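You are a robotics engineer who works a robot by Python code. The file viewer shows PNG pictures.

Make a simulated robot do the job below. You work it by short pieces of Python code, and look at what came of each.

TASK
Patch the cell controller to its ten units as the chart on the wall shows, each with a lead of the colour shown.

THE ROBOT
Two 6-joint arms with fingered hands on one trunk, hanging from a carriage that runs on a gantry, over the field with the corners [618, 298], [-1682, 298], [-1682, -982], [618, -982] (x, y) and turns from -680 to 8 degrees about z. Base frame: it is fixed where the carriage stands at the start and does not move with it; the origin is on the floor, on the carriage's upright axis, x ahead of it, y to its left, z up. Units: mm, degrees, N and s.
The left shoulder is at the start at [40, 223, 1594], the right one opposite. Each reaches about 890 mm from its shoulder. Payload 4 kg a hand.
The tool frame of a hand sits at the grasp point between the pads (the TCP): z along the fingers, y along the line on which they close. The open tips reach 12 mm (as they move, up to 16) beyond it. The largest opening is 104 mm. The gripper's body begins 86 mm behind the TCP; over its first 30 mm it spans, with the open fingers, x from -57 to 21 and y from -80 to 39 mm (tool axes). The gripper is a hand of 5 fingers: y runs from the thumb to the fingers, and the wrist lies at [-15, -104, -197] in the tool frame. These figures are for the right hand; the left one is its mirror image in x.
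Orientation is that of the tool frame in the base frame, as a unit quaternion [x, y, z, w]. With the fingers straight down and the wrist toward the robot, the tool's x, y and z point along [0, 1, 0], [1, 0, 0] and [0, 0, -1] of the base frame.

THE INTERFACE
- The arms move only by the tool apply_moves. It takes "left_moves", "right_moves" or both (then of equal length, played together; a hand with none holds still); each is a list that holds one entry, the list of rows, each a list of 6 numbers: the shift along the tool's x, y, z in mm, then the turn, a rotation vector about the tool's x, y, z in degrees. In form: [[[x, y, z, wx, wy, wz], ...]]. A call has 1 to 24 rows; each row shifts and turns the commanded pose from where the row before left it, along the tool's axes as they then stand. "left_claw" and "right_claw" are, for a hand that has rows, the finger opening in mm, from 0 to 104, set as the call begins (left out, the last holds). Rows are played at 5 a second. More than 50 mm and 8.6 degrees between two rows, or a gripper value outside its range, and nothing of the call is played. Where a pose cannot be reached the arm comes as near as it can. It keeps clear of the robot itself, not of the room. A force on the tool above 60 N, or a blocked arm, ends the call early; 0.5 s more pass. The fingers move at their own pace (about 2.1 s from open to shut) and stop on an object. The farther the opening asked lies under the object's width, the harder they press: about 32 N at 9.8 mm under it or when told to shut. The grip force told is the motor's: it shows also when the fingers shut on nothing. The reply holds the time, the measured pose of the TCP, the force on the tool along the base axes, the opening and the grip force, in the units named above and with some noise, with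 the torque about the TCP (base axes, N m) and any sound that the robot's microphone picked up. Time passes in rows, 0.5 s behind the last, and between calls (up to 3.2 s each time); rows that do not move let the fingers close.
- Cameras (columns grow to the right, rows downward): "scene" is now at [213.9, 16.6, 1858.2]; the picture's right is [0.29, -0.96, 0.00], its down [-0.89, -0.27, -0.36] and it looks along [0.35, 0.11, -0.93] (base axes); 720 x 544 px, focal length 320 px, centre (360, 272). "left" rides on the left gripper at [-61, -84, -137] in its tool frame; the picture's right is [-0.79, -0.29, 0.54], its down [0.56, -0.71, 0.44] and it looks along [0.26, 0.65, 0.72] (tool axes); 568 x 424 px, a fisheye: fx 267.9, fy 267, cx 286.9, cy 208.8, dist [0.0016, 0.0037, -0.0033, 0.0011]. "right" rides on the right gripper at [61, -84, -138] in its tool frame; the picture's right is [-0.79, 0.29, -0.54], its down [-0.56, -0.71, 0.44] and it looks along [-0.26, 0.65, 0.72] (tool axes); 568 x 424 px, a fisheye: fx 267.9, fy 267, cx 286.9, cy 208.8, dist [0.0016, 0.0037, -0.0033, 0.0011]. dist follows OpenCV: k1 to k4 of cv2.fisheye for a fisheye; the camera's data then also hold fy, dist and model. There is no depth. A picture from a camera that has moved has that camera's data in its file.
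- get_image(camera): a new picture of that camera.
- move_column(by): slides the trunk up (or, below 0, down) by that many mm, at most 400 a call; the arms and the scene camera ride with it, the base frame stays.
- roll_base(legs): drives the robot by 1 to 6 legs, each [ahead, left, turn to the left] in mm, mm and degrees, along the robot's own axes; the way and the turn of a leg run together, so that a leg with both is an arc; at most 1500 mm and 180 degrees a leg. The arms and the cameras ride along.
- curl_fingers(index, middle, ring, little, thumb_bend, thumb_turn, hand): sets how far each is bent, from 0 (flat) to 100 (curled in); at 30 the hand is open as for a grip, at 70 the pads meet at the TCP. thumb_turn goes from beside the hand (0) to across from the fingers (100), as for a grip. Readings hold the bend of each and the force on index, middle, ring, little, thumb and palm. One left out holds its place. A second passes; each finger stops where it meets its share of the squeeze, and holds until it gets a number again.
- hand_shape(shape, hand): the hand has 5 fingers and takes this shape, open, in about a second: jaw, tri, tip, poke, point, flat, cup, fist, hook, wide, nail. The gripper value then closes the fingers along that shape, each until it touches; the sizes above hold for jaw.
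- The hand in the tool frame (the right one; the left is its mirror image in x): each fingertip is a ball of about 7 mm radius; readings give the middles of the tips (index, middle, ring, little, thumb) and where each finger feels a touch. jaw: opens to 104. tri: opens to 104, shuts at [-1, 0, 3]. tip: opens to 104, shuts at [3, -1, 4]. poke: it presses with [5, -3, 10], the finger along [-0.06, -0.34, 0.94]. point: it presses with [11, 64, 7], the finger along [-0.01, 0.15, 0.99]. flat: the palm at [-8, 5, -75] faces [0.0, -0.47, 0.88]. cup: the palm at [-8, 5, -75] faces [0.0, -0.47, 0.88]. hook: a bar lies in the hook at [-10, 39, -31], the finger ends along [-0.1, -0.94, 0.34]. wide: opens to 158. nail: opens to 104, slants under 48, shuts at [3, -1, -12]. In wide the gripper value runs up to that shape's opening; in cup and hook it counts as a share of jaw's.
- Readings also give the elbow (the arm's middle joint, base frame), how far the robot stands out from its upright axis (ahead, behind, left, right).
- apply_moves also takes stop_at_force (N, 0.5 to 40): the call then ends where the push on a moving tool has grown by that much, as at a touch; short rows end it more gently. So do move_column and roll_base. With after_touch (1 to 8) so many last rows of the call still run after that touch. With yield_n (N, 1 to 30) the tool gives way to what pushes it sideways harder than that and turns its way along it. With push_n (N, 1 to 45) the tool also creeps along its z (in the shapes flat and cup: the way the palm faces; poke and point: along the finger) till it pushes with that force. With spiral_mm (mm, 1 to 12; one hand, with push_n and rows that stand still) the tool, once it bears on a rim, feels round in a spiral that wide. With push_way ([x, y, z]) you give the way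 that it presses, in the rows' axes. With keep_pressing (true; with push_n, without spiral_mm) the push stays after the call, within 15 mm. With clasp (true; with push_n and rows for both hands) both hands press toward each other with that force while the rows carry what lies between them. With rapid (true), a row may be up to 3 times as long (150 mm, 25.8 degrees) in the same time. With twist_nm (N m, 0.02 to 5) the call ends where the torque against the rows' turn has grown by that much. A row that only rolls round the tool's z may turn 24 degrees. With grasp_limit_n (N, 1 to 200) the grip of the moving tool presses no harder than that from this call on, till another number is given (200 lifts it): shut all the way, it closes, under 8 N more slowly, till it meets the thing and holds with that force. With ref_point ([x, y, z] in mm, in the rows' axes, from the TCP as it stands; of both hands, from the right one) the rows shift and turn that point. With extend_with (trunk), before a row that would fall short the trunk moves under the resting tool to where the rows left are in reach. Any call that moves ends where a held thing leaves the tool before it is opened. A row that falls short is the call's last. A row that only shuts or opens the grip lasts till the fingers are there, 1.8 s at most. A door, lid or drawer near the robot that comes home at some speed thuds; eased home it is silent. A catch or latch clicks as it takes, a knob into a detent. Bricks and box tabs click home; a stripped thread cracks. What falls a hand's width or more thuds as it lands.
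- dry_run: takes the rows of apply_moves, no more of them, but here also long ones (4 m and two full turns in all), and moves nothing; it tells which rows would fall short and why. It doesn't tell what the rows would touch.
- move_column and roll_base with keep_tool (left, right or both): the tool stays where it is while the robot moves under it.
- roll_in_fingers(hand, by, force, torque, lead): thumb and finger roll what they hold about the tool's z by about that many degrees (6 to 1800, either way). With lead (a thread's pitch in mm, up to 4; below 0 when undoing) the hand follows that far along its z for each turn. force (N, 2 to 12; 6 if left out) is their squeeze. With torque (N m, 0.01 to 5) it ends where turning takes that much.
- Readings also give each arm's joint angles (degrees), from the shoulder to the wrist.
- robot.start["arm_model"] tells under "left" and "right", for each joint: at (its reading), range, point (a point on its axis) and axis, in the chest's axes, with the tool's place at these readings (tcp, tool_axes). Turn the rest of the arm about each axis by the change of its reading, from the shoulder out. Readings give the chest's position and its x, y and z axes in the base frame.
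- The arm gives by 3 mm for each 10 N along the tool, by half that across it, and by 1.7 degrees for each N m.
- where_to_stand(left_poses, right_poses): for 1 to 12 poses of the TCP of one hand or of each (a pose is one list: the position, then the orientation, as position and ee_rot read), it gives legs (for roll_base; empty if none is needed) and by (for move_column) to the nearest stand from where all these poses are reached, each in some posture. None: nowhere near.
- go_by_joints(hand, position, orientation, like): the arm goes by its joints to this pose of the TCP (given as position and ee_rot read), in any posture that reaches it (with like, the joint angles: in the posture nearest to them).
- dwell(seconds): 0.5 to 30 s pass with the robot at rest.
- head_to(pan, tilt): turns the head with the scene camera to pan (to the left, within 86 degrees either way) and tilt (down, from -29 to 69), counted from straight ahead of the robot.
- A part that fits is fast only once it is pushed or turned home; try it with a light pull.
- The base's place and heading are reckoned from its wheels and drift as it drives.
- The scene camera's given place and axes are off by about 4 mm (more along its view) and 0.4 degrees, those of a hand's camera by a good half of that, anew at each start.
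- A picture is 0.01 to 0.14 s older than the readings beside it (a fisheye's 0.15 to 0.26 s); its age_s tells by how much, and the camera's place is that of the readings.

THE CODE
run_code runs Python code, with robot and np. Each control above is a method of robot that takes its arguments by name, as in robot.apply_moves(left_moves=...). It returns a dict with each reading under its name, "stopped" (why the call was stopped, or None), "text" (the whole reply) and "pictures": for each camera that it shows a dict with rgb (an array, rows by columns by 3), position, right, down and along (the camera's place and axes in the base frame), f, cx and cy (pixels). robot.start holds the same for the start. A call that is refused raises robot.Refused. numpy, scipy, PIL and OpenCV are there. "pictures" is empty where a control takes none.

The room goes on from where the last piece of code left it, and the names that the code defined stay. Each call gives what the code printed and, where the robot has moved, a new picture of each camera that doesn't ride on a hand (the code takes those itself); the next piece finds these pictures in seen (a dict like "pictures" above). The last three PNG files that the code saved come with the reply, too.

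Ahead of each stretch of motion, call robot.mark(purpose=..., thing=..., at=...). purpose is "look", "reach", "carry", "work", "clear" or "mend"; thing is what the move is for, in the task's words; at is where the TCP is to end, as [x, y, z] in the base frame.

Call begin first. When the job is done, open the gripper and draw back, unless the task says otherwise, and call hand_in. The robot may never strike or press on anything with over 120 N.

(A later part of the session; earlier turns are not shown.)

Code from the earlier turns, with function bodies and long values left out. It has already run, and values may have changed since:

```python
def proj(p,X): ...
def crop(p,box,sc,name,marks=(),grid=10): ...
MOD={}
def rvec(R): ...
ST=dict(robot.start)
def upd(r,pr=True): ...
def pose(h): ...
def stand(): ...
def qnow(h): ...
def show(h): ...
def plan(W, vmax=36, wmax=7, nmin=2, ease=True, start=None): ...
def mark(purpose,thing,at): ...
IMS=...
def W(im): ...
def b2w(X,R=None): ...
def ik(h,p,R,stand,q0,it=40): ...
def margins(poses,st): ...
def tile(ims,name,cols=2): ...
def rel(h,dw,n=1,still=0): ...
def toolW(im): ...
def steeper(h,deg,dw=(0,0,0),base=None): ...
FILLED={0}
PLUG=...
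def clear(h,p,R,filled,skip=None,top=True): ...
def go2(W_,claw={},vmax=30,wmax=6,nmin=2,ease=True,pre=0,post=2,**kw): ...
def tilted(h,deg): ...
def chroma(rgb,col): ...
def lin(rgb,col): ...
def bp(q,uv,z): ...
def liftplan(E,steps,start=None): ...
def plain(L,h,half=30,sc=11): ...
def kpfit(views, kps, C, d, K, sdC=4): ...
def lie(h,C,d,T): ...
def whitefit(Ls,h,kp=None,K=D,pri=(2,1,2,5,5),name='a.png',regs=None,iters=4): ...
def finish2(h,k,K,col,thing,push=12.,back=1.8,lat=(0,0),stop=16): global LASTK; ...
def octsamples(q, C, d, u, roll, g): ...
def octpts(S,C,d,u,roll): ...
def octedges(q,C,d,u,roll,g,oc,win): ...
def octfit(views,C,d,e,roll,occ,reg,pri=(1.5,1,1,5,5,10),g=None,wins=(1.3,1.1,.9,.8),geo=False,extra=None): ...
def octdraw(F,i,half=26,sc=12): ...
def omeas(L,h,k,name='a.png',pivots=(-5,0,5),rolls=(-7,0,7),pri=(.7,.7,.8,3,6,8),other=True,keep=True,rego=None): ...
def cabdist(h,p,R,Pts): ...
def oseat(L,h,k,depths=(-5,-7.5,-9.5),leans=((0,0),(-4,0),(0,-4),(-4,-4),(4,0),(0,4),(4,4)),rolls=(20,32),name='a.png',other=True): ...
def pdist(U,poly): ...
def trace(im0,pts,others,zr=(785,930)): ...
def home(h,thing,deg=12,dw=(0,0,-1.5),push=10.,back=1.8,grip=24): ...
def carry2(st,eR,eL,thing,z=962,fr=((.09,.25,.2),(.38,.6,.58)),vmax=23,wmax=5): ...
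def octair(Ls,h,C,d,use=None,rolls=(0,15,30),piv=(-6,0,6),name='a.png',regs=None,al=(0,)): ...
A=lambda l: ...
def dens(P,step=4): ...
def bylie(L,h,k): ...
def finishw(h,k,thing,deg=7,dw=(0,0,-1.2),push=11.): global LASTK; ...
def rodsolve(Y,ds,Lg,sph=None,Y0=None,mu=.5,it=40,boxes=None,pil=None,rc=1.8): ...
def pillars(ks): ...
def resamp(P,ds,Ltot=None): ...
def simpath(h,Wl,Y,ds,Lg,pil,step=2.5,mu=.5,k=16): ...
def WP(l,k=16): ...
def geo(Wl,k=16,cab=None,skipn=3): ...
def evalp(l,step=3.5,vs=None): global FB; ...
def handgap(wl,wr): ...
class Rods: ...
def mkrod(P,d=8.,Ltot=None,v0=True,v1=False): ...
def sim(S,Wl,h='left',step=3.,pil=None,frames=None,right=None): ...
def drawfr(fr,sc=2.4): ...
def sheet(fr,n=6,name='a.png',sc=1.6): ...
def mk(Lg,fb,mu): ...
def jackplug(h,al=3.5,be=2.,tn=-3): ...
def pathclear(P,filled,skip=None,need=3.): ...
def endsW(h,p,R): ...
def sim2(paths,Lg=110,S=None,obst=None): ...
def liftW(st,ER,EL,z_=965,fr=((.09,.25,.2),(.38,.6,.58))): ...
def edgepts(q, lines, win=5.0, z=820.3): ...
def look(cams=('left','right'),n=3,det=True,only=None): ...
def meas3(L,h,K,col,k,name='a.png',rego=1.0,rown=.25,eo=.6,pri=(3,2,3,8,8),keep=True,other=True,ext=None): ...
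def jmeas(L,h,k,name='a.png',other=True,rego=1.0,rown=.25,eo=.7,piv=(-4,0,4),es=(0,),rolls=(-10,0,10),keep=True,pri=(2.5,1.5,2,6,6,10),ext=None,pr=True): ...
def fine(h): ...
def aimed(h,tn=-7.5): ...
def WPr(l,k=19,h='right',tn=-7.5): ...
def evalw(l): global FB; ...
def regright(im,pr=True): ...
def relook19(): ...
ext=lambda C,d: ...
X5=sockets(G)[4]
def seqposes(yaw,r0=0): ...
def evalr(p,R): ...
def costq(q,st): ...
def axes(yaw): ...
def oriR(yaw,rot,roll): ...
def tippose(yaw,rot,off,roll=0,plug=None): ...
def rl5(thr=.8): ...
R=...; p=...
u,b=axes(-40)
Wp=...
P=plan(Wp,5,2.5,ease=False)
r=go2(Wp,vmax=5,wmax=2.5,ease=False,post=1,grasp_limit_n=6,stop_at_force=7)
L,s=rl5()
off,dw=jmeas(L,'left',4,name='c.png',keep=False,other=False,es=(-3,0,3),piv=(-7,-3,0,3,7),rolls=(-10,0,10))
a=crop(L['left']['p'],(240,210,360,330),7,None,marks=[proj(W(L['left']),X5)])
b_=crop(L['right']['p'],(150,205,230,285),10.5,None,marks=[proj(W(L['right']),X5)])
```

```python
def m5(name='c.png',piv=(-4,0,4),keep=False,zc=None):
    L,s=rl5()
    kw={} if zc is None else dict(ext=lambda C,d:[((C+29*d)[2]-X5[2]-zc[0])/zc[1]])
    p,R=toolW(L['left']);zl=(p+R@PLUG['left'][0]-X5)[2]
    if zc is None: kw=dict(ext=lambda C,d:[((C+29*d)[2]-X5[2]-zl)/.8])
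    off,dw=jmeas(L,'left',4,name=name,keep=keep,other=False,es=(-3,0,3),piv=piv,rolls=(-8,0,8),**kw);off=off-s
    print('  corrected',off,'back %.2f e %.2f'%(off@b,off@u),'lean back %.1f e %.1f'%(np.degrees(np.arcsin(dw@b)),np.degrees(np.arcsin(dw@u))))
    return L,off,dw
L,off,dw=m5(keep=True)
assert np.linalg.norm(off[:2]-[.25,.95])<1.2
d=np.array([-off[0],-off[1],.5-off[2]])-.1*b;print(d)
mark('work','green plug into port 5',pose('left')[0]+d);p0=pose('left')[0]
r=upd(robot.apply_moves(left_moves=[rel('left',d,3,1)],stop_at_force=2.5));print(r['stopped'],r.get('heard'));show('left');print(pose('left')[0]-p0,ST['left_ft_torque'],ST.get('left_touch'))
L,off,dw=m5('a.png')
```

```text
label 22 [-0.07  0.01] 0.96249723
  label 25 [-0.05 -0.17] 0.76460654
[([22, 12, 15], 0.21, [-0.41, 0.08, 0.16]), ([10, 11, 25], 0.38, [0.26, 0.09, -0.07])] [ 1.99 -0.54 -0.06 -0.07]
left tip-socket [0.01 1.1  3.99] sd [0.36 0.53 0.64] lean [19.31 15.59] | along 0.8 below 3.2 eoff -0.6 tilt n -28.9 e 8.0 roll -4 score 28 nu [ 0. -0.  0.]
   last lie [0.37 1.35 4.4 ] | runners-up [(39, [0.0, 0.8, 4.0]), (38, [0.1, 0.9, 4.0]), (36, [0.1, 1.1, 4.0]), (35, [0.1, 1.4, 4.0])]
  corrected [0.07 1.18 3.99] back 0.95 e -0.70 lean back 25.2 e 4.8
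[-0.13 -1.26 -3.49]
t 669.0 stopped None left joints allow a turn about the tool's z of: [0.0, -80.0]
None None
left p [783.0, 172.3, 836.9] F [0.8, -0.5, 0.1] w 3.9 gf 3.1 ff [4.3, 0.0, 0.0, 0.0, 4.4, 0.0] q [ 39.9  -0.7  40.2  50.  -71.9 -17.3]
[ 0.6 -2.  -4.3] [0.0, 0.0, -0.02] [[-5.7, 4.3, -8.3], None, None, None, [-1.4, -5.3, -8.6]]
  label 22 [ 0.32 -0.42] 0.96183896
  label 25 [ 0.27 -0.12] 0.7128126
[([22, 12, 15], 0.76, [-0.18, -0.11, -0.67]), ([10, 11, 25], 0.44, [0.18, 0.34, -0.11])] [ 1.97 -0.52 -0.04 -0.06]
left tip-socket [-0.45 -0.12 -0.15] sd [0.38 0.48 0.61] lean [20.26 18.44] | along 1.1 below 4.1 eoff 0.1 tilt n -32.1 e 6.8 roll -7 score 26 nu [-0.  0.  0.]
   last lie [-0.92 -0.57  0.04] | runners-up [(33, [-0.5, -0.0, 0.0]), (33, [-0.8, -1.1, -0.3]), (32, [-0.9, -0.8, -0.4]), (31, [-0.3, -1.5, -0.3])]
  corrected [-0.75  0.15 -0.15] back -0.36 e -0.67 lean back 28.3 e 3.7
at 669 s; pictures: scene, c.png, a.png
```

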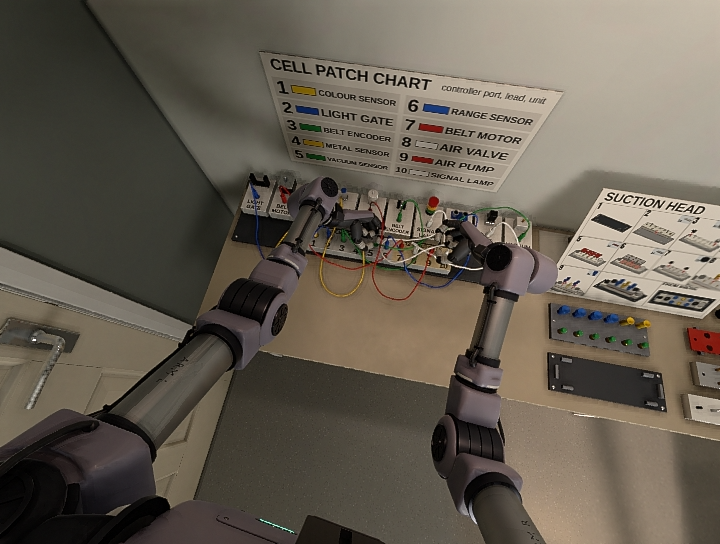

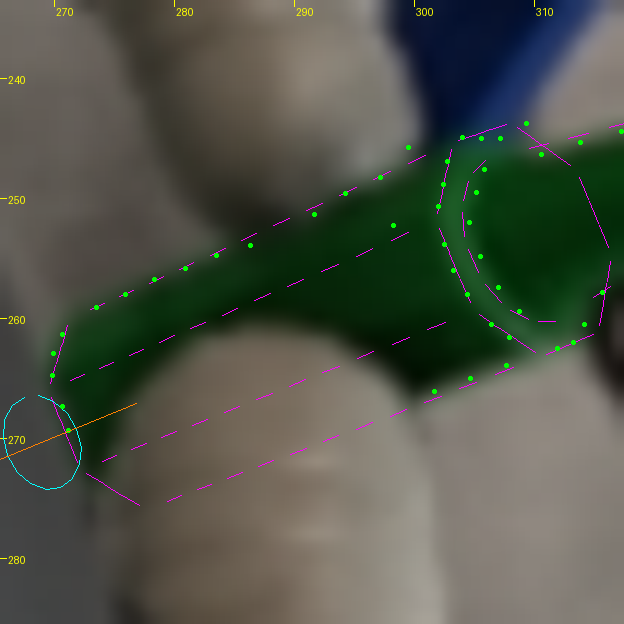

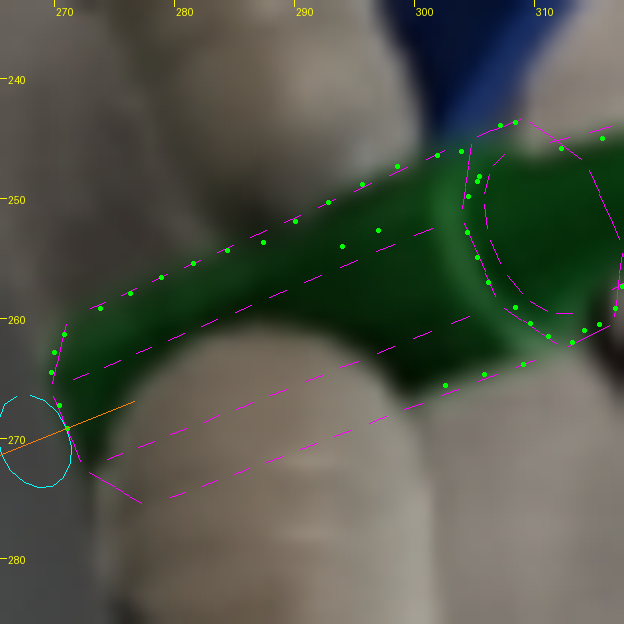

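```python
d=1.1*b+.5*u+[0,0,-2.9]
mark('work','green plug into port 5',pose('left')[0]+d);p0=pose('left')[0]
r=upd(robot.apply_moves(left_moves=[rel('left',d,4,2)],stop_at_force=3));print(r['stopped'],r.get('heard'));show('left');print(pose('left')[0]-p0,ST['left_ft_torque'],ST.get('left_touch'),ST.get('left_mean force'))
L,off,dw=m5('a.png')
```

```text
t 670.4 stopped stopped in row 4 (left hand): the force on the tool changed by as much as was asked; the commanded pose now lies on the row's line, as far along as the tool got left joints allow a turn about the tool's z of: [0.0, -70.0] | stopped in row 4 (left hand): the force on the tool changed by as much as was asked; the commanded pose now lies on the row's line, as far along as the tool got
stopped in row 4 (left hand): the force on the tool changed by as much as was asked; the commanded pose now lies on the row's line, as far along as the tool got None
left p [782.4, 171.8, 835.9] F [-1.2, -0.6, 0.6] w 4.4 gf 3.6 ff [5.2, 0.0, 0.0, 0.0, 4.7, 0.0] q [ 40.5  -0.6  38.8  50.2 -71.4 -18. ]
[-0.6 -0.5 -1. ] [0.02, -0.02, 0.01] [[-3.8, 3.7, -6.8], None, None, None, [-1.4, -6.6, -9.7]] [0.76, 0.77, 2.45]
  label 22 [ 0.09 -0.47] 0.95877457
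  label 25 [ 0.17 -0.6 ] 0.7277863
[([22, 12, 15], 0.68, [-0.43, 0.28, -0.57]), ([10, 11, 22, 25], 0.38, [0.26, 0.3, -0.17])] [ 1.94 -0.48 -0.04 -0.06]
left tip-socket [-0.14 -1.02 -1.14] sd [0.34 0.46 0.64] lean [19.37 15.32] | along 1.1 below 3.7 eoff -0.5 tilt n -28.6 e 8.3 roll -3 score 32 nu [ 0. -0.  0.]
   last lie [-0.05 -0.43 -0.72] | runners-up [(36, [-0.2, -1.1, -1.0]), (36, [-0.2, -1.1, -1.0]), (36, [-0.1, -1.2, -1.0]), (35, [-0.0, -1.2, -1.0])]
  corrected [-0.27 -0.48 -1.14] back -0.54 e 0.11 lean back 25.0 e 5.0
at 671 s; pictures: scene, a.png
```

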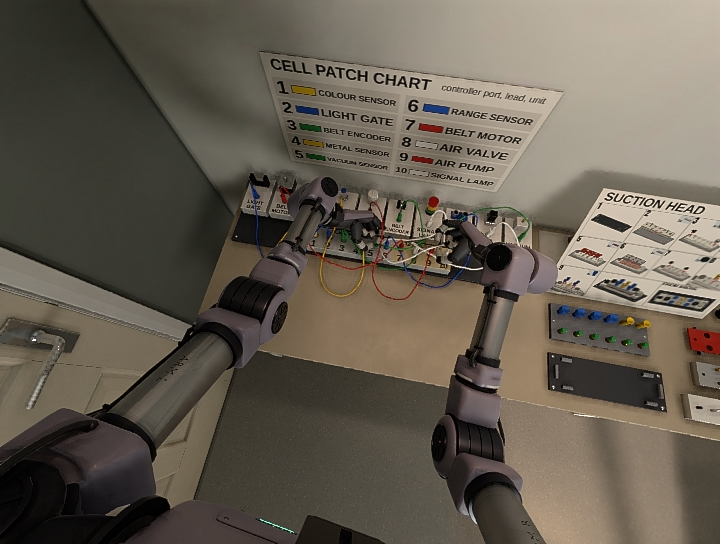

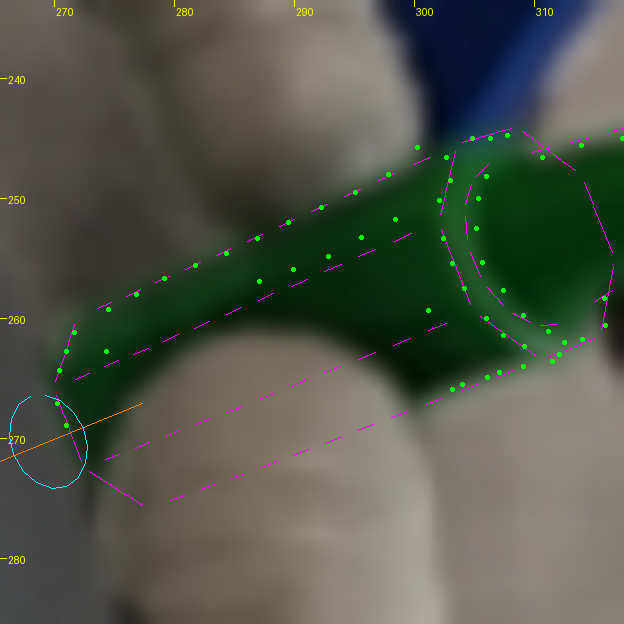

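```python
mark('work','green plug into port 5',pose('left')[0]+5*b+[0,0,-1.5]);p0=pose('left')[0]
rows=rel('left',.5*b+[0,0,-1.3],2)+rel('left',4.5*b+[0,0,-.2],4,1)
r=upd(robot.apply_moves(left_moves=[rows],stop_at_force=7));print(r['stopped'],r.get('heard'));show('left');print(pose('left')[0]-p0,ST['left_ft_torque'],ST.get('left_touch'))
L,off,dw=m5('a.png',piv=(-12,-8,-4,0,4,8,12),zc=(-2,1.))
```

```text
t 672.8 stopped None left joints allow a turn about the tool's z of: [0.0, -70.0]
None None
left p [784.2, 175.5, 835.8] F [-1.4, -2.0, 3.1] w 3.7 gf 6.0 ff [7.2, 0.0, 0.1, 0.0, 6.9, 0.0] q [ 41.7  -0.3  36.3  50.9 -70.8 -19.2]
[ 1.8  3.7 -0.1] [-0.04, 0.0, -0.02] [[-3.2, 3.7, -6.5], None, None, None, [-2.2, -5.2, -9.2]]
  label 22 [-0.12 -0.11] 0.9546761
  label 25 [-0.09 -0.49] 0.86578107
[([22, 25, 12, 15], 0.56, [-0.71, 0.58, -0.08]), ([10, 11, 22, 25], 0.53, [0.27, 0.3, -0.23])] [ 1.92 -0.43 -0.06 -0.06]
left tip-socket [ 1.05  2.62 -1.83] sd [0.39 0.65 0.67] lean [17.4 18.1] | along 1.4 below 3.7 eoff -0.4 tilt n -29.7 e 5.0 roll -11 score 29 nu [ 0. -0. -0.]
   last lie [ 1.94  2.34 -1.43] | runners-up [(37, [1.0, 2.8, -1.7]), (37, [1.0, 2.8, -1.7]), (35, [1.0, 3.0, -1.6]), (34, [1.0, 3.1, -1.8])]
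  corrected [ 1.16  2.92 -1.83] back 2.98 e -0.99 lean back 25.9 e 1.7
at 673 s; pictures: scene, a.png
```

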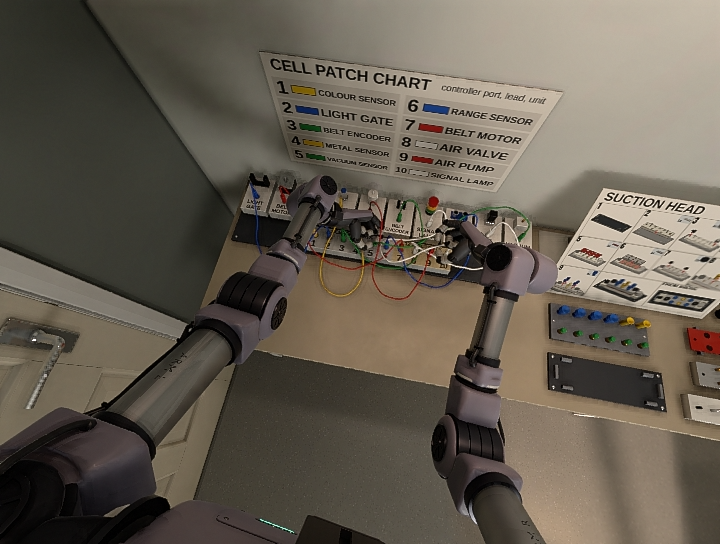

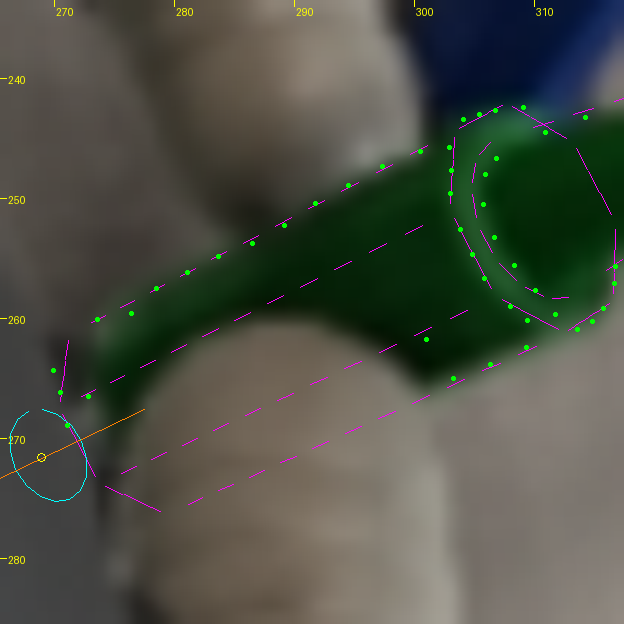

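```python
Ls=[im for im in IMS if im['cam']=='left'][-2:]
T=[]
for im in Ls:
    q=dict(im['p']);q['rgb']=np.clip(255*(im['p']['rgb']/255.)**.6,0,255).astype(np.uint8)
    T.append(crop(q,(260,232,330,292),12,None,marks=[proj(W(im),X5)]))
tile(T,'b.png')
print(L['left']['tips']['left'][[0,4]],Ls[0]['tips']['left'][[0,4]])
off,dw=jmeas(L,'left',4,name='a.png',keep=False,other=False,es=(-6,-3,0,3),piv=(-12,-8,-4,0,4,8,12),rolls=(-8,0,8),ext=lambda C,d:np.r_[((C+29*d)-X5-[.5,.6,-1.8])/[.5,.5,.8]])
```

```text
[[ -7.    8.2 -10.9]
 [ -0.6 -10.3 -12.7]] [[ -7.    8.2 -10.9]
 [  0.6 -11.  -13. ]]
left tip-socket [ 0.5   0.6  -2.11] sd [0.3  0.4  0.59] lean [16.88 15.3 ] | along 1.1 below 4.2 eoff -0.2 tilt n -26.9 e 6.5 roll -8 score 28 nu [ 0. -0.  0.]
   last lie [ 1.94  2.34 -1.43] | runners-up [(38, [0.5, 0.6, -1.9]), (38, [0.5, 0.6, -1.9]), (37, [0.5, 0.6, -1.8]), (35, [0.5, 0.7, -2.0])]
at 673 s; pictures: b.png, a.png
```

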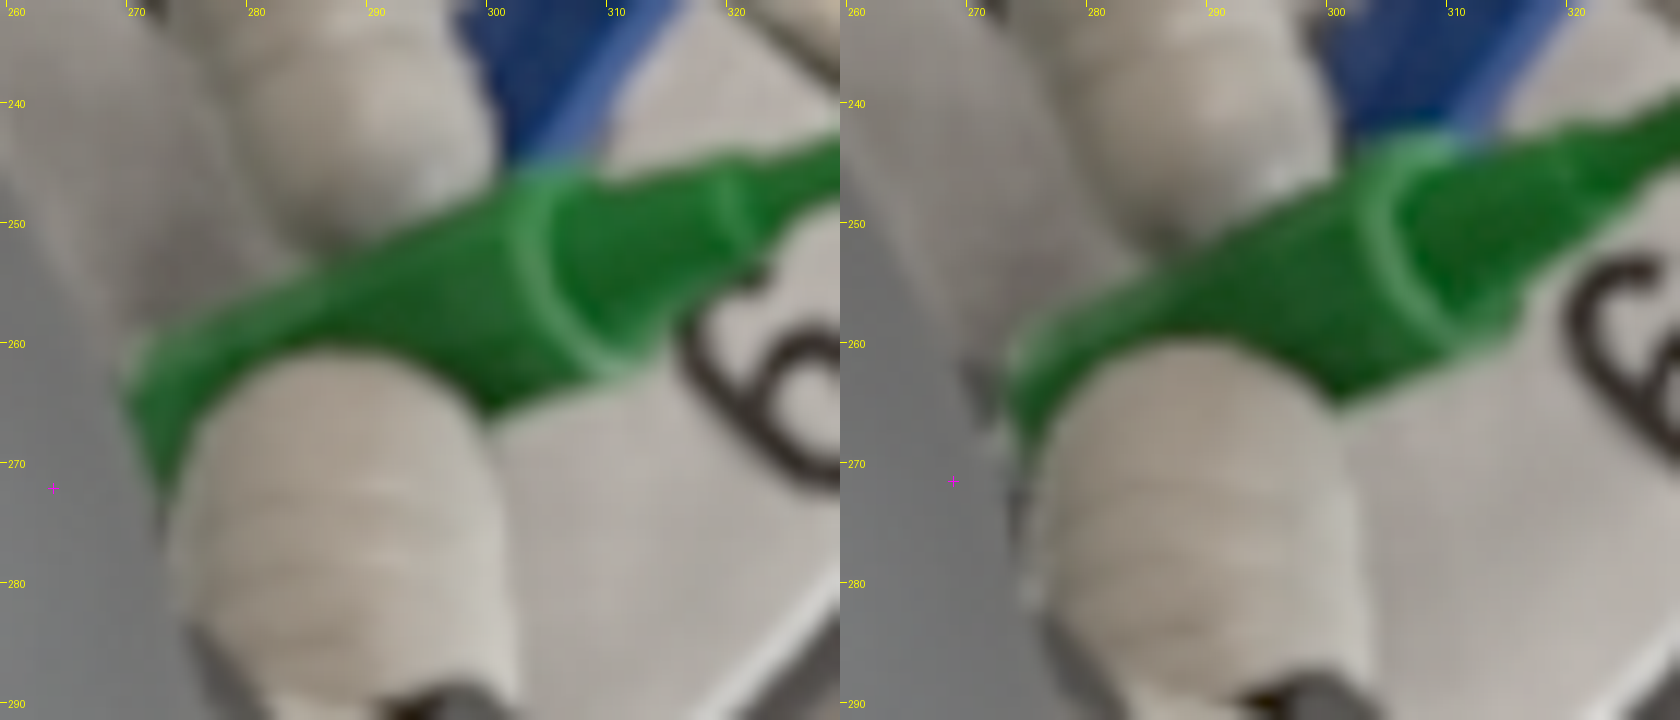

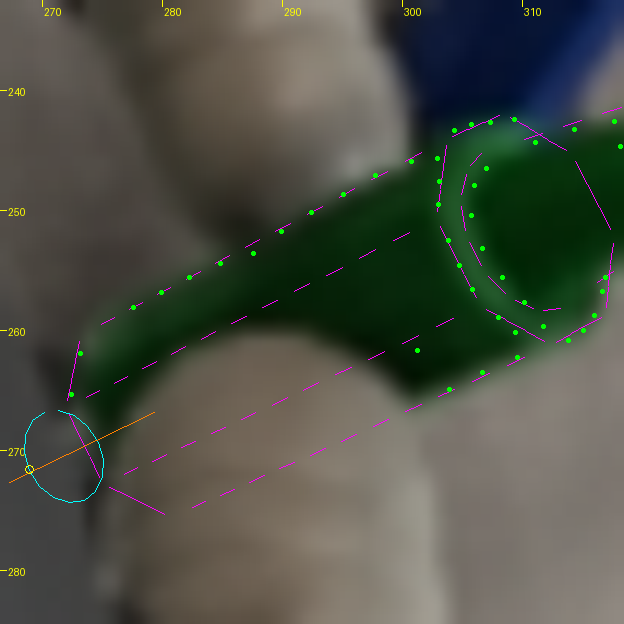

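```python
off,dw=jmeas(L,'left',4,name=None,keep=True,other=False,es=(-3,0,3),piv=(-4,0,4),rolls=(-8,0,8),ext=lambda C,d:np.r_[((C+29*d)-X5-[.5,.6,-1.8])/[.5,.5,.8]],pr=False)
tgt=steeper('left',2,6*b+.3*u+[0,0,-.1]);print(clear('left',*tgt,FILLED)[:3])
mark('work','green plug into port 5',tgt[0]);p0=pose('left')[0]
r=go2({'left':[tgt]},vmax=1.3,wmax=4,ease=False,post=1,stop_at_force=6);print(r['stopped'],r.get('heard'));show('left');print(pose('left')[0]-p0,ST['left_ft_torque'],ST.get('left_touch'))
def m6(name='a.png',z=-2.5,sz=1.5,piv=(-20,-15,-10,-5,0,5,10,15,20),keep=False):
    L,s=rl5()
    print('free:');jmeas(L,'left',4,name=None,keep=False,other=False,es=(-3,0,3),piv=piv,rolls=(0,))
    print('in hole:');off,dw=jmeas(L,'left',4,name=name,keep=keep,other=False,es=(-3,0,3),piv=piv,rolls=(0,),ext=lambda C,d:np.r_[((C+29*d)-X5-[.3,.4,z])/[.5,.5,sz]])
    print('lean back %.1f e %.1f'%(np.degrees(np.arcsin(dw@b)),np.degrees(np.arcsin(dw@u))),L['left']['tips']['left'][[0,4]].tolist())
    T=[]
    for im in [im for im in IMS if im['cam']=='left'][-2:]:
        q=dict(im['p']);q['rgb']=np.clip(255*(im['p']['rgb']/255.)**.6,0,255).astype(np.uint8)
        T.append(crop(q,(260,232,330,292),12,None,marks=[proj(W(im),X5)]))
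    tile(T,'b.png');return L,off,dw
L,off,dw=m6()
```

```text
left tip-socket [ 0.5   0.6  -2.11] sd [0.3  0.4  0.59] lean [16.88 15.3 ] | along 1.1 below 4.2 eoff -0.2 tilt n -26.9 e 6.5 roll -8 score 28 nu [ 0. -0.  0.]
[('units', (4.4, 'l1')), ('plug3', (7.4, 't2')), ('ctrl', (9.6, 'l2'))]
 chk left rows 5 err 0.0 margin 5.0 dq 1 minq6 71 [ 41.2   -0.26  38.05  49.07 -70.57 -18.78]
t 674.5 stopped None left joints allow a turn about the tool's z of: [0.0, -70.0]
None None
left p [787.6, 178.1, 833.7] F [-2.1, -2.5, 2.5] w 3.8 gf 5.9 ff [8.4, 0.0, 0.0, 0.1, 7.4, 0.0] q [ 42.1  -0.2  36.   49.9 -70.3 -19.6]
[ 3.4  2.6 -2.1] [-0.02, 0.02, 0.02] [[-4.5, 3.5, -6.5], None, None, None, [-2.3, -7.3, -7.8]]
  label 22 [ 0.04 -0.31] 0.95985097
  label 25 [ 0.11 -0.02] 0.97803575
[([22, 25, 26, 12], 0.43, [-0.31, 0.16, -0.51]), ([10, 11, 25], 0.5, [0.26, 0.41, -0.11])] [ 1.91 -0.27 -0.04 -0.06]
free:
left tip-socket [-0.23 -1.19 -2.  ] sd [0.34 0.72 1.03] lean [9.68 5.66] | along -0.9 below 3.6 eoff 0.4 tilt n -13.1 e 7.3 roll -8 score 31 nu [-0.  0. -0.]
   last lie [ 4.78  4.16 -3.09] | runners-up [(29, [-0.2, -1.2, -2.8]), (28, [0.1, 0.9, -3.2]), (28, [0.8, 5.9, -4.2]), (28, [0.2, 2.6, -4.0])]
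in hole:
left tip-socket [ 0.14  0.38 -2.35] sd [0.28 0.42 0.87] lean [9.92 7.97] | along -0.4 below 3.2 eoff 0.2 tilt n -15.0 e 5.9 roll -12 score 29 nu [ 0.  0. -0.]
   last lie [ 4.78  4.16 -3.09] | runners-up [(30, [0.1, 0.4, -3.2]), (29, [0.2, 0.5, -2.9]), (29, [0.1, 0.5, -3.7]), (29, [0.1, 0.5, -3.2])]
lean back 12.6 e 2.5 [[-7.0, 8.2, -10.9], [-1.0, -12.9, -11.7]]
at 674 s; pictures: scene, a.png, b.png
```

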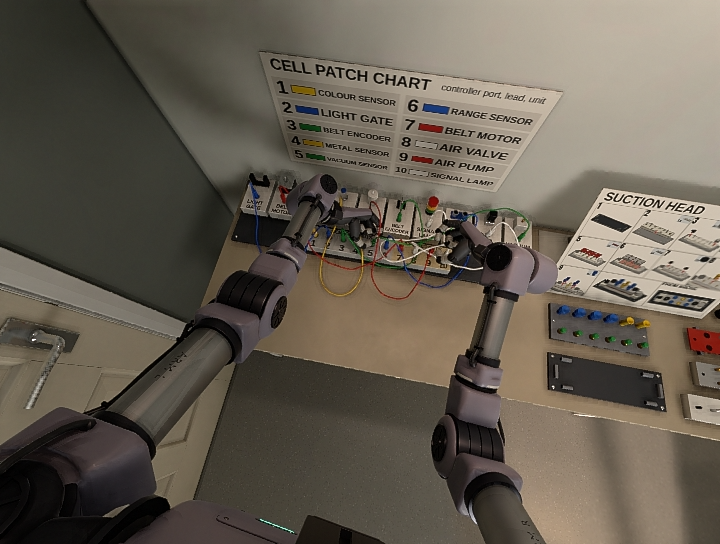

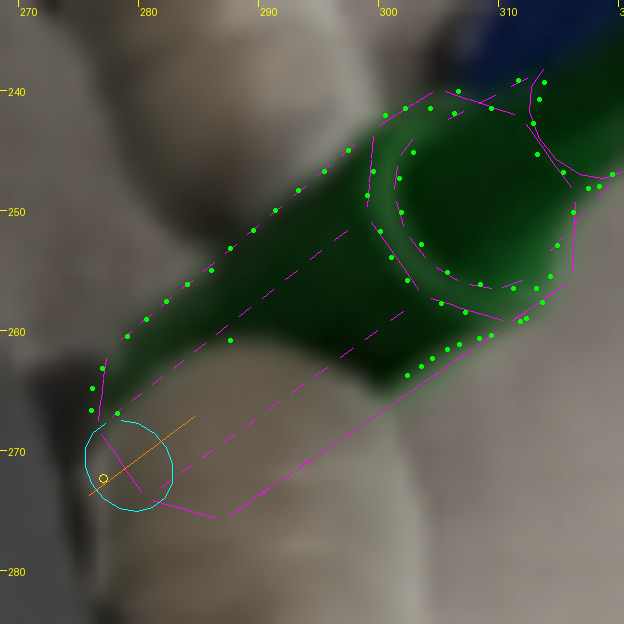

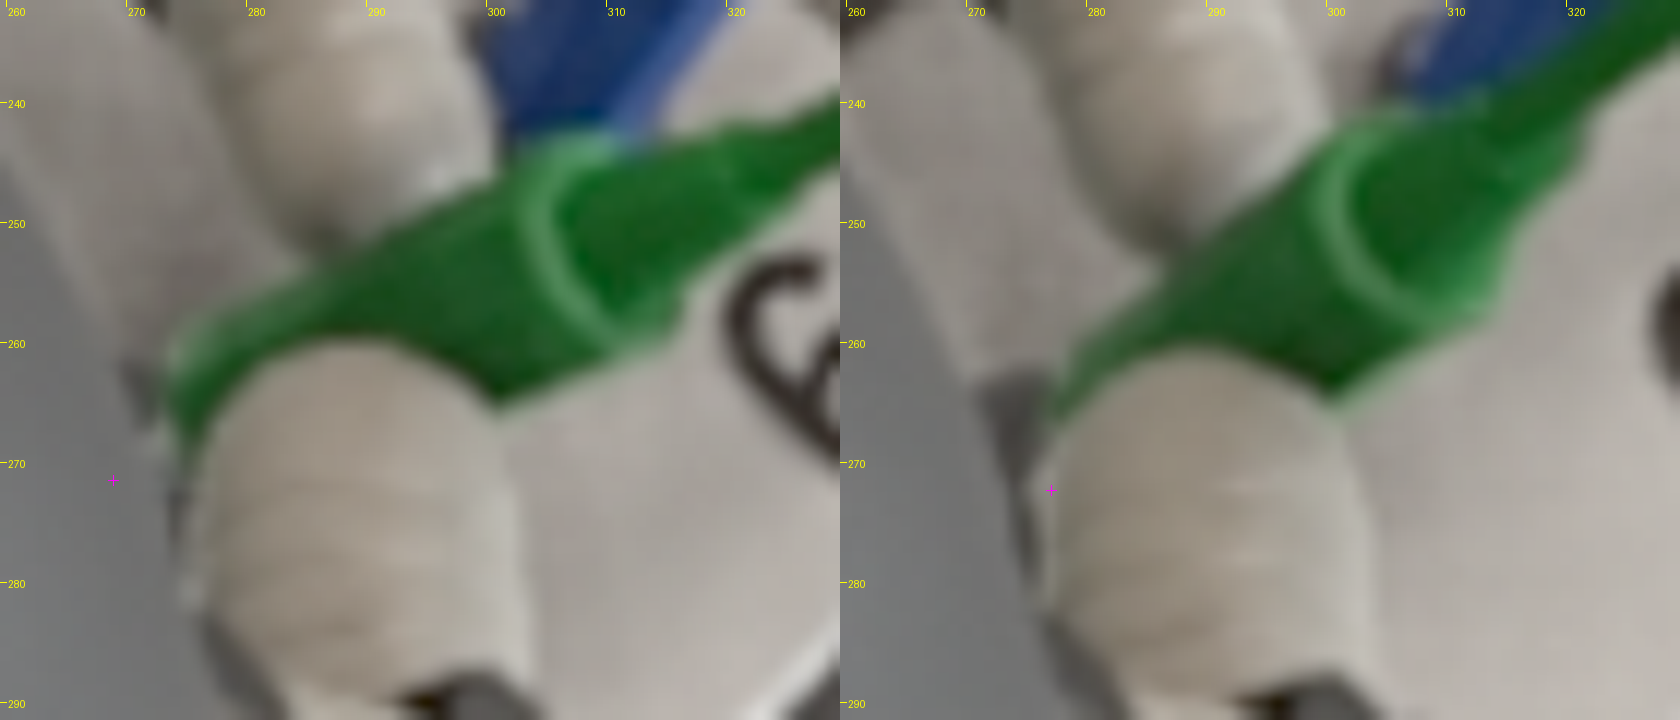

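```python
off,dw=jmeas(L,'left',4,name=None,keep=True,other=False,es=(-3,0,3),piv=(-20,-15,-10,-5,0,5,10,15,20),rolls=(0,),ext=lambda C,d:np.r_[((C+29*d)-X5-[.1,.1,-2.4])/[.5,.5,1]],pr=False)
tgt=steeper('left',7,5.2*b+1.1*u+[0,0,-.2]);print(clear('left',*tgt,FILLED)[:3])
mark('work','green plug into port 5',tgt[0]);p0=pose('left')[0]
r=go2({'left':[tgt]},vmax=1.3,wmax=4,ease=False,post=1,stop_at_force=6);print(r['stopped'],r.get('heard'));show('left');print(pose('left')[0]-p0,ST['left_ft_torque'],ST.get('left_touch'))
L,off,dw=m6(z=-3.,sz=2.,piv=(-25,-20,-15,-10,-5,0,5,10,15,20,25))
```

```text
left tip-socket [-0.04 -0.05 -2.06] sd [0.28 0.42 0.72] lean [9.78 7.17] | along -0.7 below 3.2 eoff 0.2 tilt n -14.3 e 6.4 roll -10 score 29 nu [ 0.   0.1 -0. ]
[('plug3', (5.3, 't2')), ('units', (9.4, 'l1')), ('ctrl', (15.0, 'l2'))]
 chk left rows 6 err 0.0 margin 5.3 dq 2 minq6 70 [ 37.55  -1.86  46.07  41.97 -69.95 -16.92]
t 676.4 stopped None left joints allow a turn about the tool's z of: [10.0, -80.0]
None None
left p [793.4, 183.6, 833.1] F [-1.8, -0.7, 0.0] w 3.7 gf 4.9 ff [4.5, 0.0, 0.0, 0.0, 5.9, 0.0] q [ 37.   -1.9  47.4  41.4 -69.9 -16.4]
[ 5.8  5.5 -0.6] [-0.01, 0.0, 0.02] [[-5.6, 2.7, -7.8], None, None, None, [-2.3, -6.8, -6.5]]
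  label 22 [-0.01  0.04] 0.9663938
  label 25 [ 0.04 -0.15] 0.9700777
[([22, 25, 26, 12, 15, 29], 0.22, [-0.44, 0.27, 0.06]), ([10, 11, 25], 0.56, [0.33, 0.38, -0.12])] [ 1.89 -0.23 -0.06 -0.06]
free:
left tip-socket [-1.63  5.06 -7.35] sd [0.62 0.94 0.94] lean [-0.42  8.98] | along 4.1 below 4.8 eoff 0.4 tilt n -1.4 e -2.6 roll 8 score 26 nu [-0.  0.  0.]
   last lie [ 6.65  7.58 -1.78] | runners-up [(31, [-1.3, 4.7, -6.5]), (25, [0.1, 5.6, -6.0]), (24, [1.6, -3.3, -2.8]), (23, [-1.6, 10.8, -6.4])]
in hole:
left tip-socket [ 0.09  0.35 -4.98] sd [0.33 0.42 1.1 ] lean [2.51 1.55] | along 1.7 below 5.0 eoff 0.7 tilt n 2.5 e 4.4 roll 9 score 24 nu [-0.   0.1  0. ]
   last lie [ 6.65  7.58 -1.78] | runners-up [(34, [0.3, 0.5, -4.9]), (32, [0.3, 0.5, -4.5]), (28, [0.2, 0.4, -4.3]), (26, [0.3, 0.5, -3.8])]
lean back 2.8 e 0.9 [[-7.0, 8.2, -10.9], [-1.0, -12.9, -11.7]]
at 676 s; pictures: scene, a.png, b.png
```

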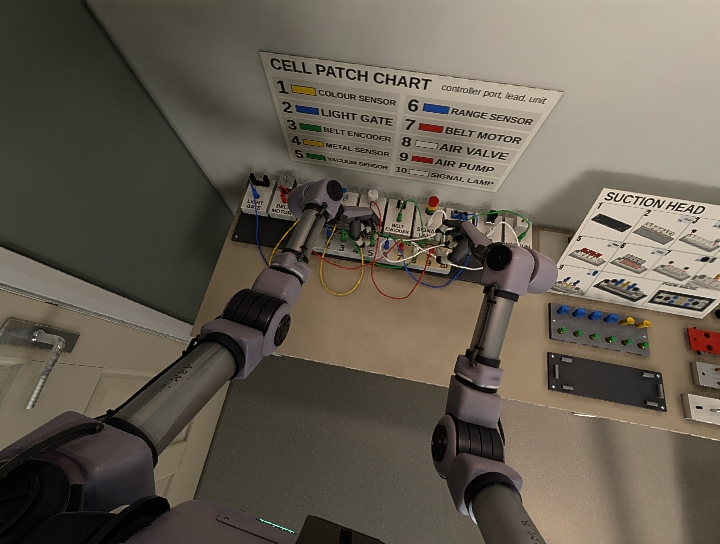

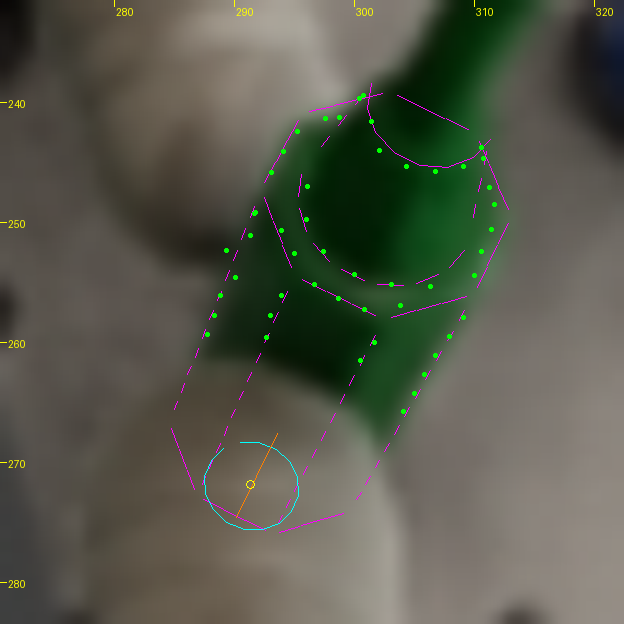

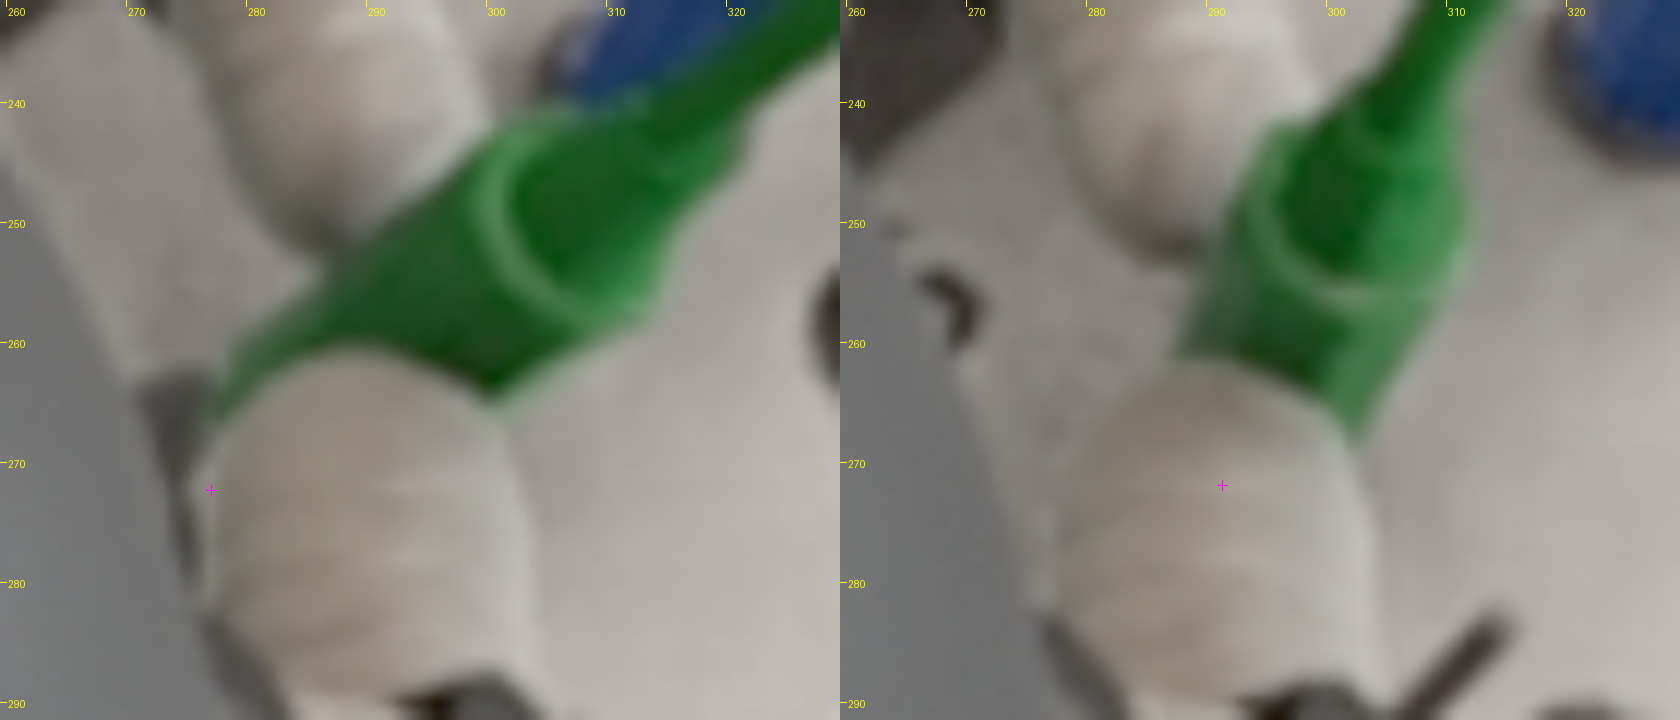

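```python
off,dw=jmeas(L,'left',4,name=None,keep=True,other=False,es=(-3,0,3),piv=(-25,-20,-15,-10,10,15,20,25),rolls=(0,),ext=lambda C,d:np.r_[((C+29*d)-X5-[0,0,-3.8])/[.4,.4,1]],pr=False)
d=.3*b+.2*u+[0,0,-4.2]
mark('work','green plug into port 5',pose('left')[0]+d);p0=pose('left')[0]
r=upd(robot.apply_moves(left_moves=[rel('left',d,4,1)],stop_at_force=5));print(r['stopped'],r.get('heard'));show('left');print(pose('left')[0]-p0,ST['left_ft_torque'],ST.get('left_touch'))
def m7(name='a.png',z=-8,sz=3.,keep=True):
    L,s=rl5()
    off,dw=jmeas(L,'left',4,name=name,keep=keep,other=False,es=(-3,0,3),piv=(-4,0,4),rolls=(-10,0,10),ext=lambda C,d:np.r_[((C+29*d)-X5-[0,0,z])/[.4,.4,sz]])
    print('lean back %.1f e %.1f'%(np.degrees(np.arcsin(dw@b)),np.degrees(np.arcsin(dw@u))),L['left']['tips']['left'][[0,4]].tolist())
    a=crop(L['left']['p'],(240,210,360,330),7,None,marks=[proj(W(L['left']),X5)]);b_=crop(L['right']['p'],(150,205,230,285),10.5,None,marks=[proj(W(L['right']),X5+[0,0,z_]) for z_ in (0,30,40)]);tile([a,b_],'b.png')
    return L,off,dw
L,off,dw=m7()
print(clear('left',*pose('left'),FILLED)[:4])
```

```text
left tip-socket [-0.01 -0.02 -4.29] sd [0.28 0.34 0.8 ] lean [2.67 0.76] | along 1.1 below 5.0 eoff 0.6 tilt n 3.0 e 5.1 roll 10 score 25 nu [-0.  0.  0.]
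t 677.7 stopped None left joints allow a turn about the tool's z of: [10.0, -80.0]
None None
left p [795.9, 183.9, 830.6] F [-1.4, 0.2, 3.5] w 3.9 gf 6.6 ff [6.3, 0.0, 0.1, 0.0, 7.6, 0.1] q [ 37.6  -1.8  45.7  41.7 -69.1 -17.2]
[ 2.5  0.3 -2.5] [0.01, -0.01, 0.02] [[-7.8, 2.2, -7.1], None, None, None, [-2.9, -7.9, -5.0]]
  label 22 [ 0.05 -0.14] 0.9623193
  label 25 [ 0.08 -0.08] 0.97762585
[([22, 24, 25, 26, 12, 15, 29], 0.36, [-0.53, 0.37, -0.59]), ([10, 11, 24, 25], 0.45, [0.29, 0.25, -0.17])] [ 1.84 -0.21 -0.04 -0.05]
left tip-socket [ 0.17  0.19 -8.24] sd [0.25 0.34 0.91] lean [0.28 2.07] | along 2.5 below 6.1 eoff 1.5 tilt n 3.5 e 2.3 roll 9 score 35 nu [-0.2  0.   0. ]
   last lie [ 1.77  0.32 -7.42] | runners-up [(36, [0.2, 0.2, -7.8]), (35, [0.3, 0.2, -7.4]), (35, [0.2, 0.2, -8.0]), (34, [0.2, 0.2, -8.0])]
lean back 1.8 e -1.1 [[-7.2, 7.2, -12.3], [-1.0, -12.9, -11.7]]
[('plug3', (1.6, 't2')), ('units', (7.8, 'l1')), ('ctrl', (14.1, 't3')), ('plug14', (15.1, 'r1'))]
at 678 s; pictures: scene, a.png, b.png
```

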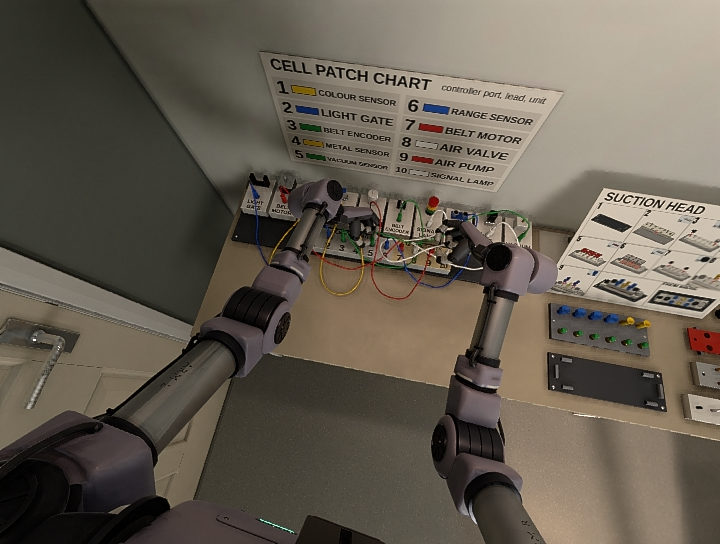

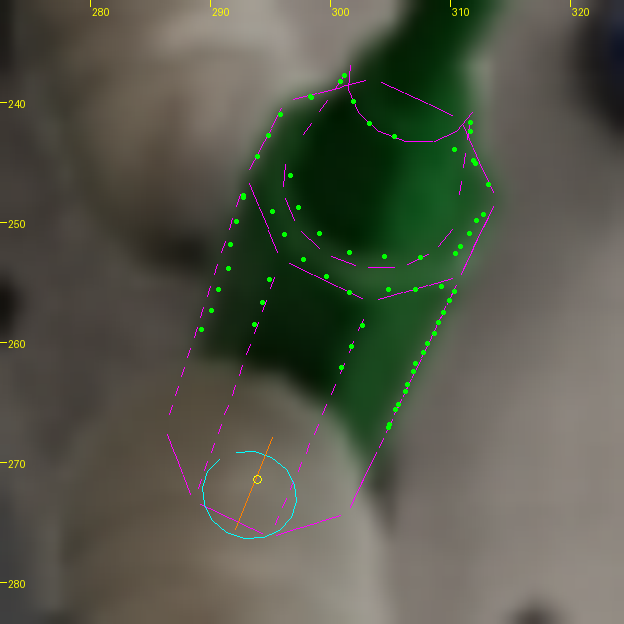

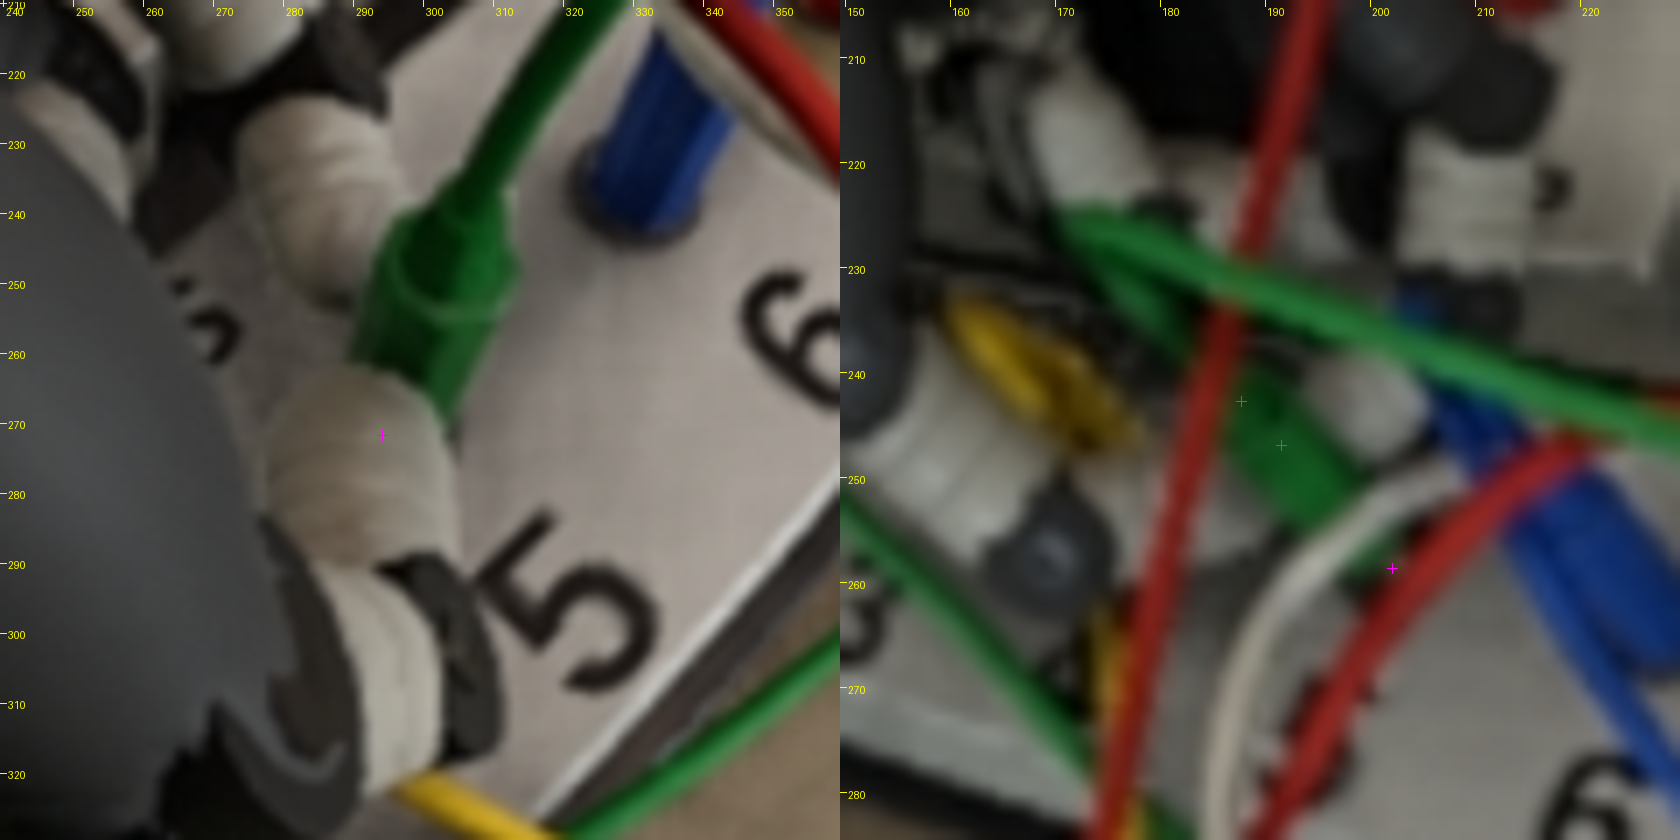

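```python
tgt=steeper('left',8,-3.9*b-.3*u+[0,0,2.3]);print(clear('left',*tgt,FILLED)[:4],margins([('left',*tgt)],stand()))
fin=(tgt[0]+[0,0,-11],tgt[1]);print(clear('left',*fin,FILLED)[:4],margins([('left',*fin)],stand()))
mark('mend','pinch centred on the green plug in port 5',tgt[0]);p0=pose('left')[0]
r=go2({'left':[tgt]},claw={'left':14},vmax=2,wmax=3,ease=False,pre=1,post=0,stop_at_force=8);print(r['stopped'],r.get('heard'));show('left');print(pose('left')[0]-tgt[0],ST['left_ft_torque'],ST.get('left_touch'))
PLUG['left']=(lambda p,R:(R.T@(X5+[0,0,-7.5]-p),R.T@np.array([0,0,-1.])))(*b2w(*pose('left')))
L,off,dw=m7(z=-7.5,sz=2)
```

```text
[('plug3', (8.4, 't2')), ('ctrl', (16.6, 't3')), ('units', (18.8, 'l1')), ('plug5', (20.9, 'i3'))] [11.08]
[('plug3', (4.8, 't2')), ('ctrl', (5.6, 't3')), ('units', (7.8, 'l1')), ('plug14', (16.2, 'r1'))] [10.22]
 chk left rows 3 err 0.0 margin 9.1 dq 4 minq6 69 [ 32.74  -4.83  55.82  31.41 -68.89 -14.7 ]
t 680.5 stopped None left joints allow a turn about the tool's z of: [20.0, -90.0]
None None
left p [792.3, 184.1, 831.0] F [0.5, -0.4, -0.2] w 13.8 gf 0.0 ff [0.1, 0.0, 0.0, 0.1, 0.1, 0.1] q [ 32.5  -4.8  55.9  31.6 -69.1 -14.5]
[-1.97  1.64 -1.48] [0.01, 0.0, 0.03] [[-7.8, 2.2, -7.1], None, None, None, [-2.9, -7.9, -5.0]]
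  label 22 [-0.04  0.09] 0.9674659
  label 25 [ 0.01 -0.08] 0.8264199
[([11, 22, 24, 25, 26, 12, 15, 28, 29], 0.23, [-0.11, -0.38, -0.23]), ([10, 11, 24, 25], 0.48, [0.22, 0.43, -0.21])] [ 1.78 -0.29 -0.01 -0.05]
left tip-socket [-0.15  0.07 -6.9 ] sd [0.28 0.32 0.92] lean [0.84 3.89] | along 1.8 below 4.5 eoff 1.3 tilt n 9.3 e 1.8 roll 11 score 39 nu [-0.1  0.1 -0. ]
   last lie [-0.21 -1.37 -6.68] | runners-up [(38, [-0.0, 0.2, -6.9]), (38, [-0.1, 0.1, -6.7]), (37, [-0.1, 0.2, -7.1]), (35, [0.0, 0.2, -7.0])]
lean back 3.5 e -1.9 [[-6.8, 14.2, -12.0], [0.3, -15.6, -13.5]]
at 680 s; pictures: scene, a.png, b.png
```

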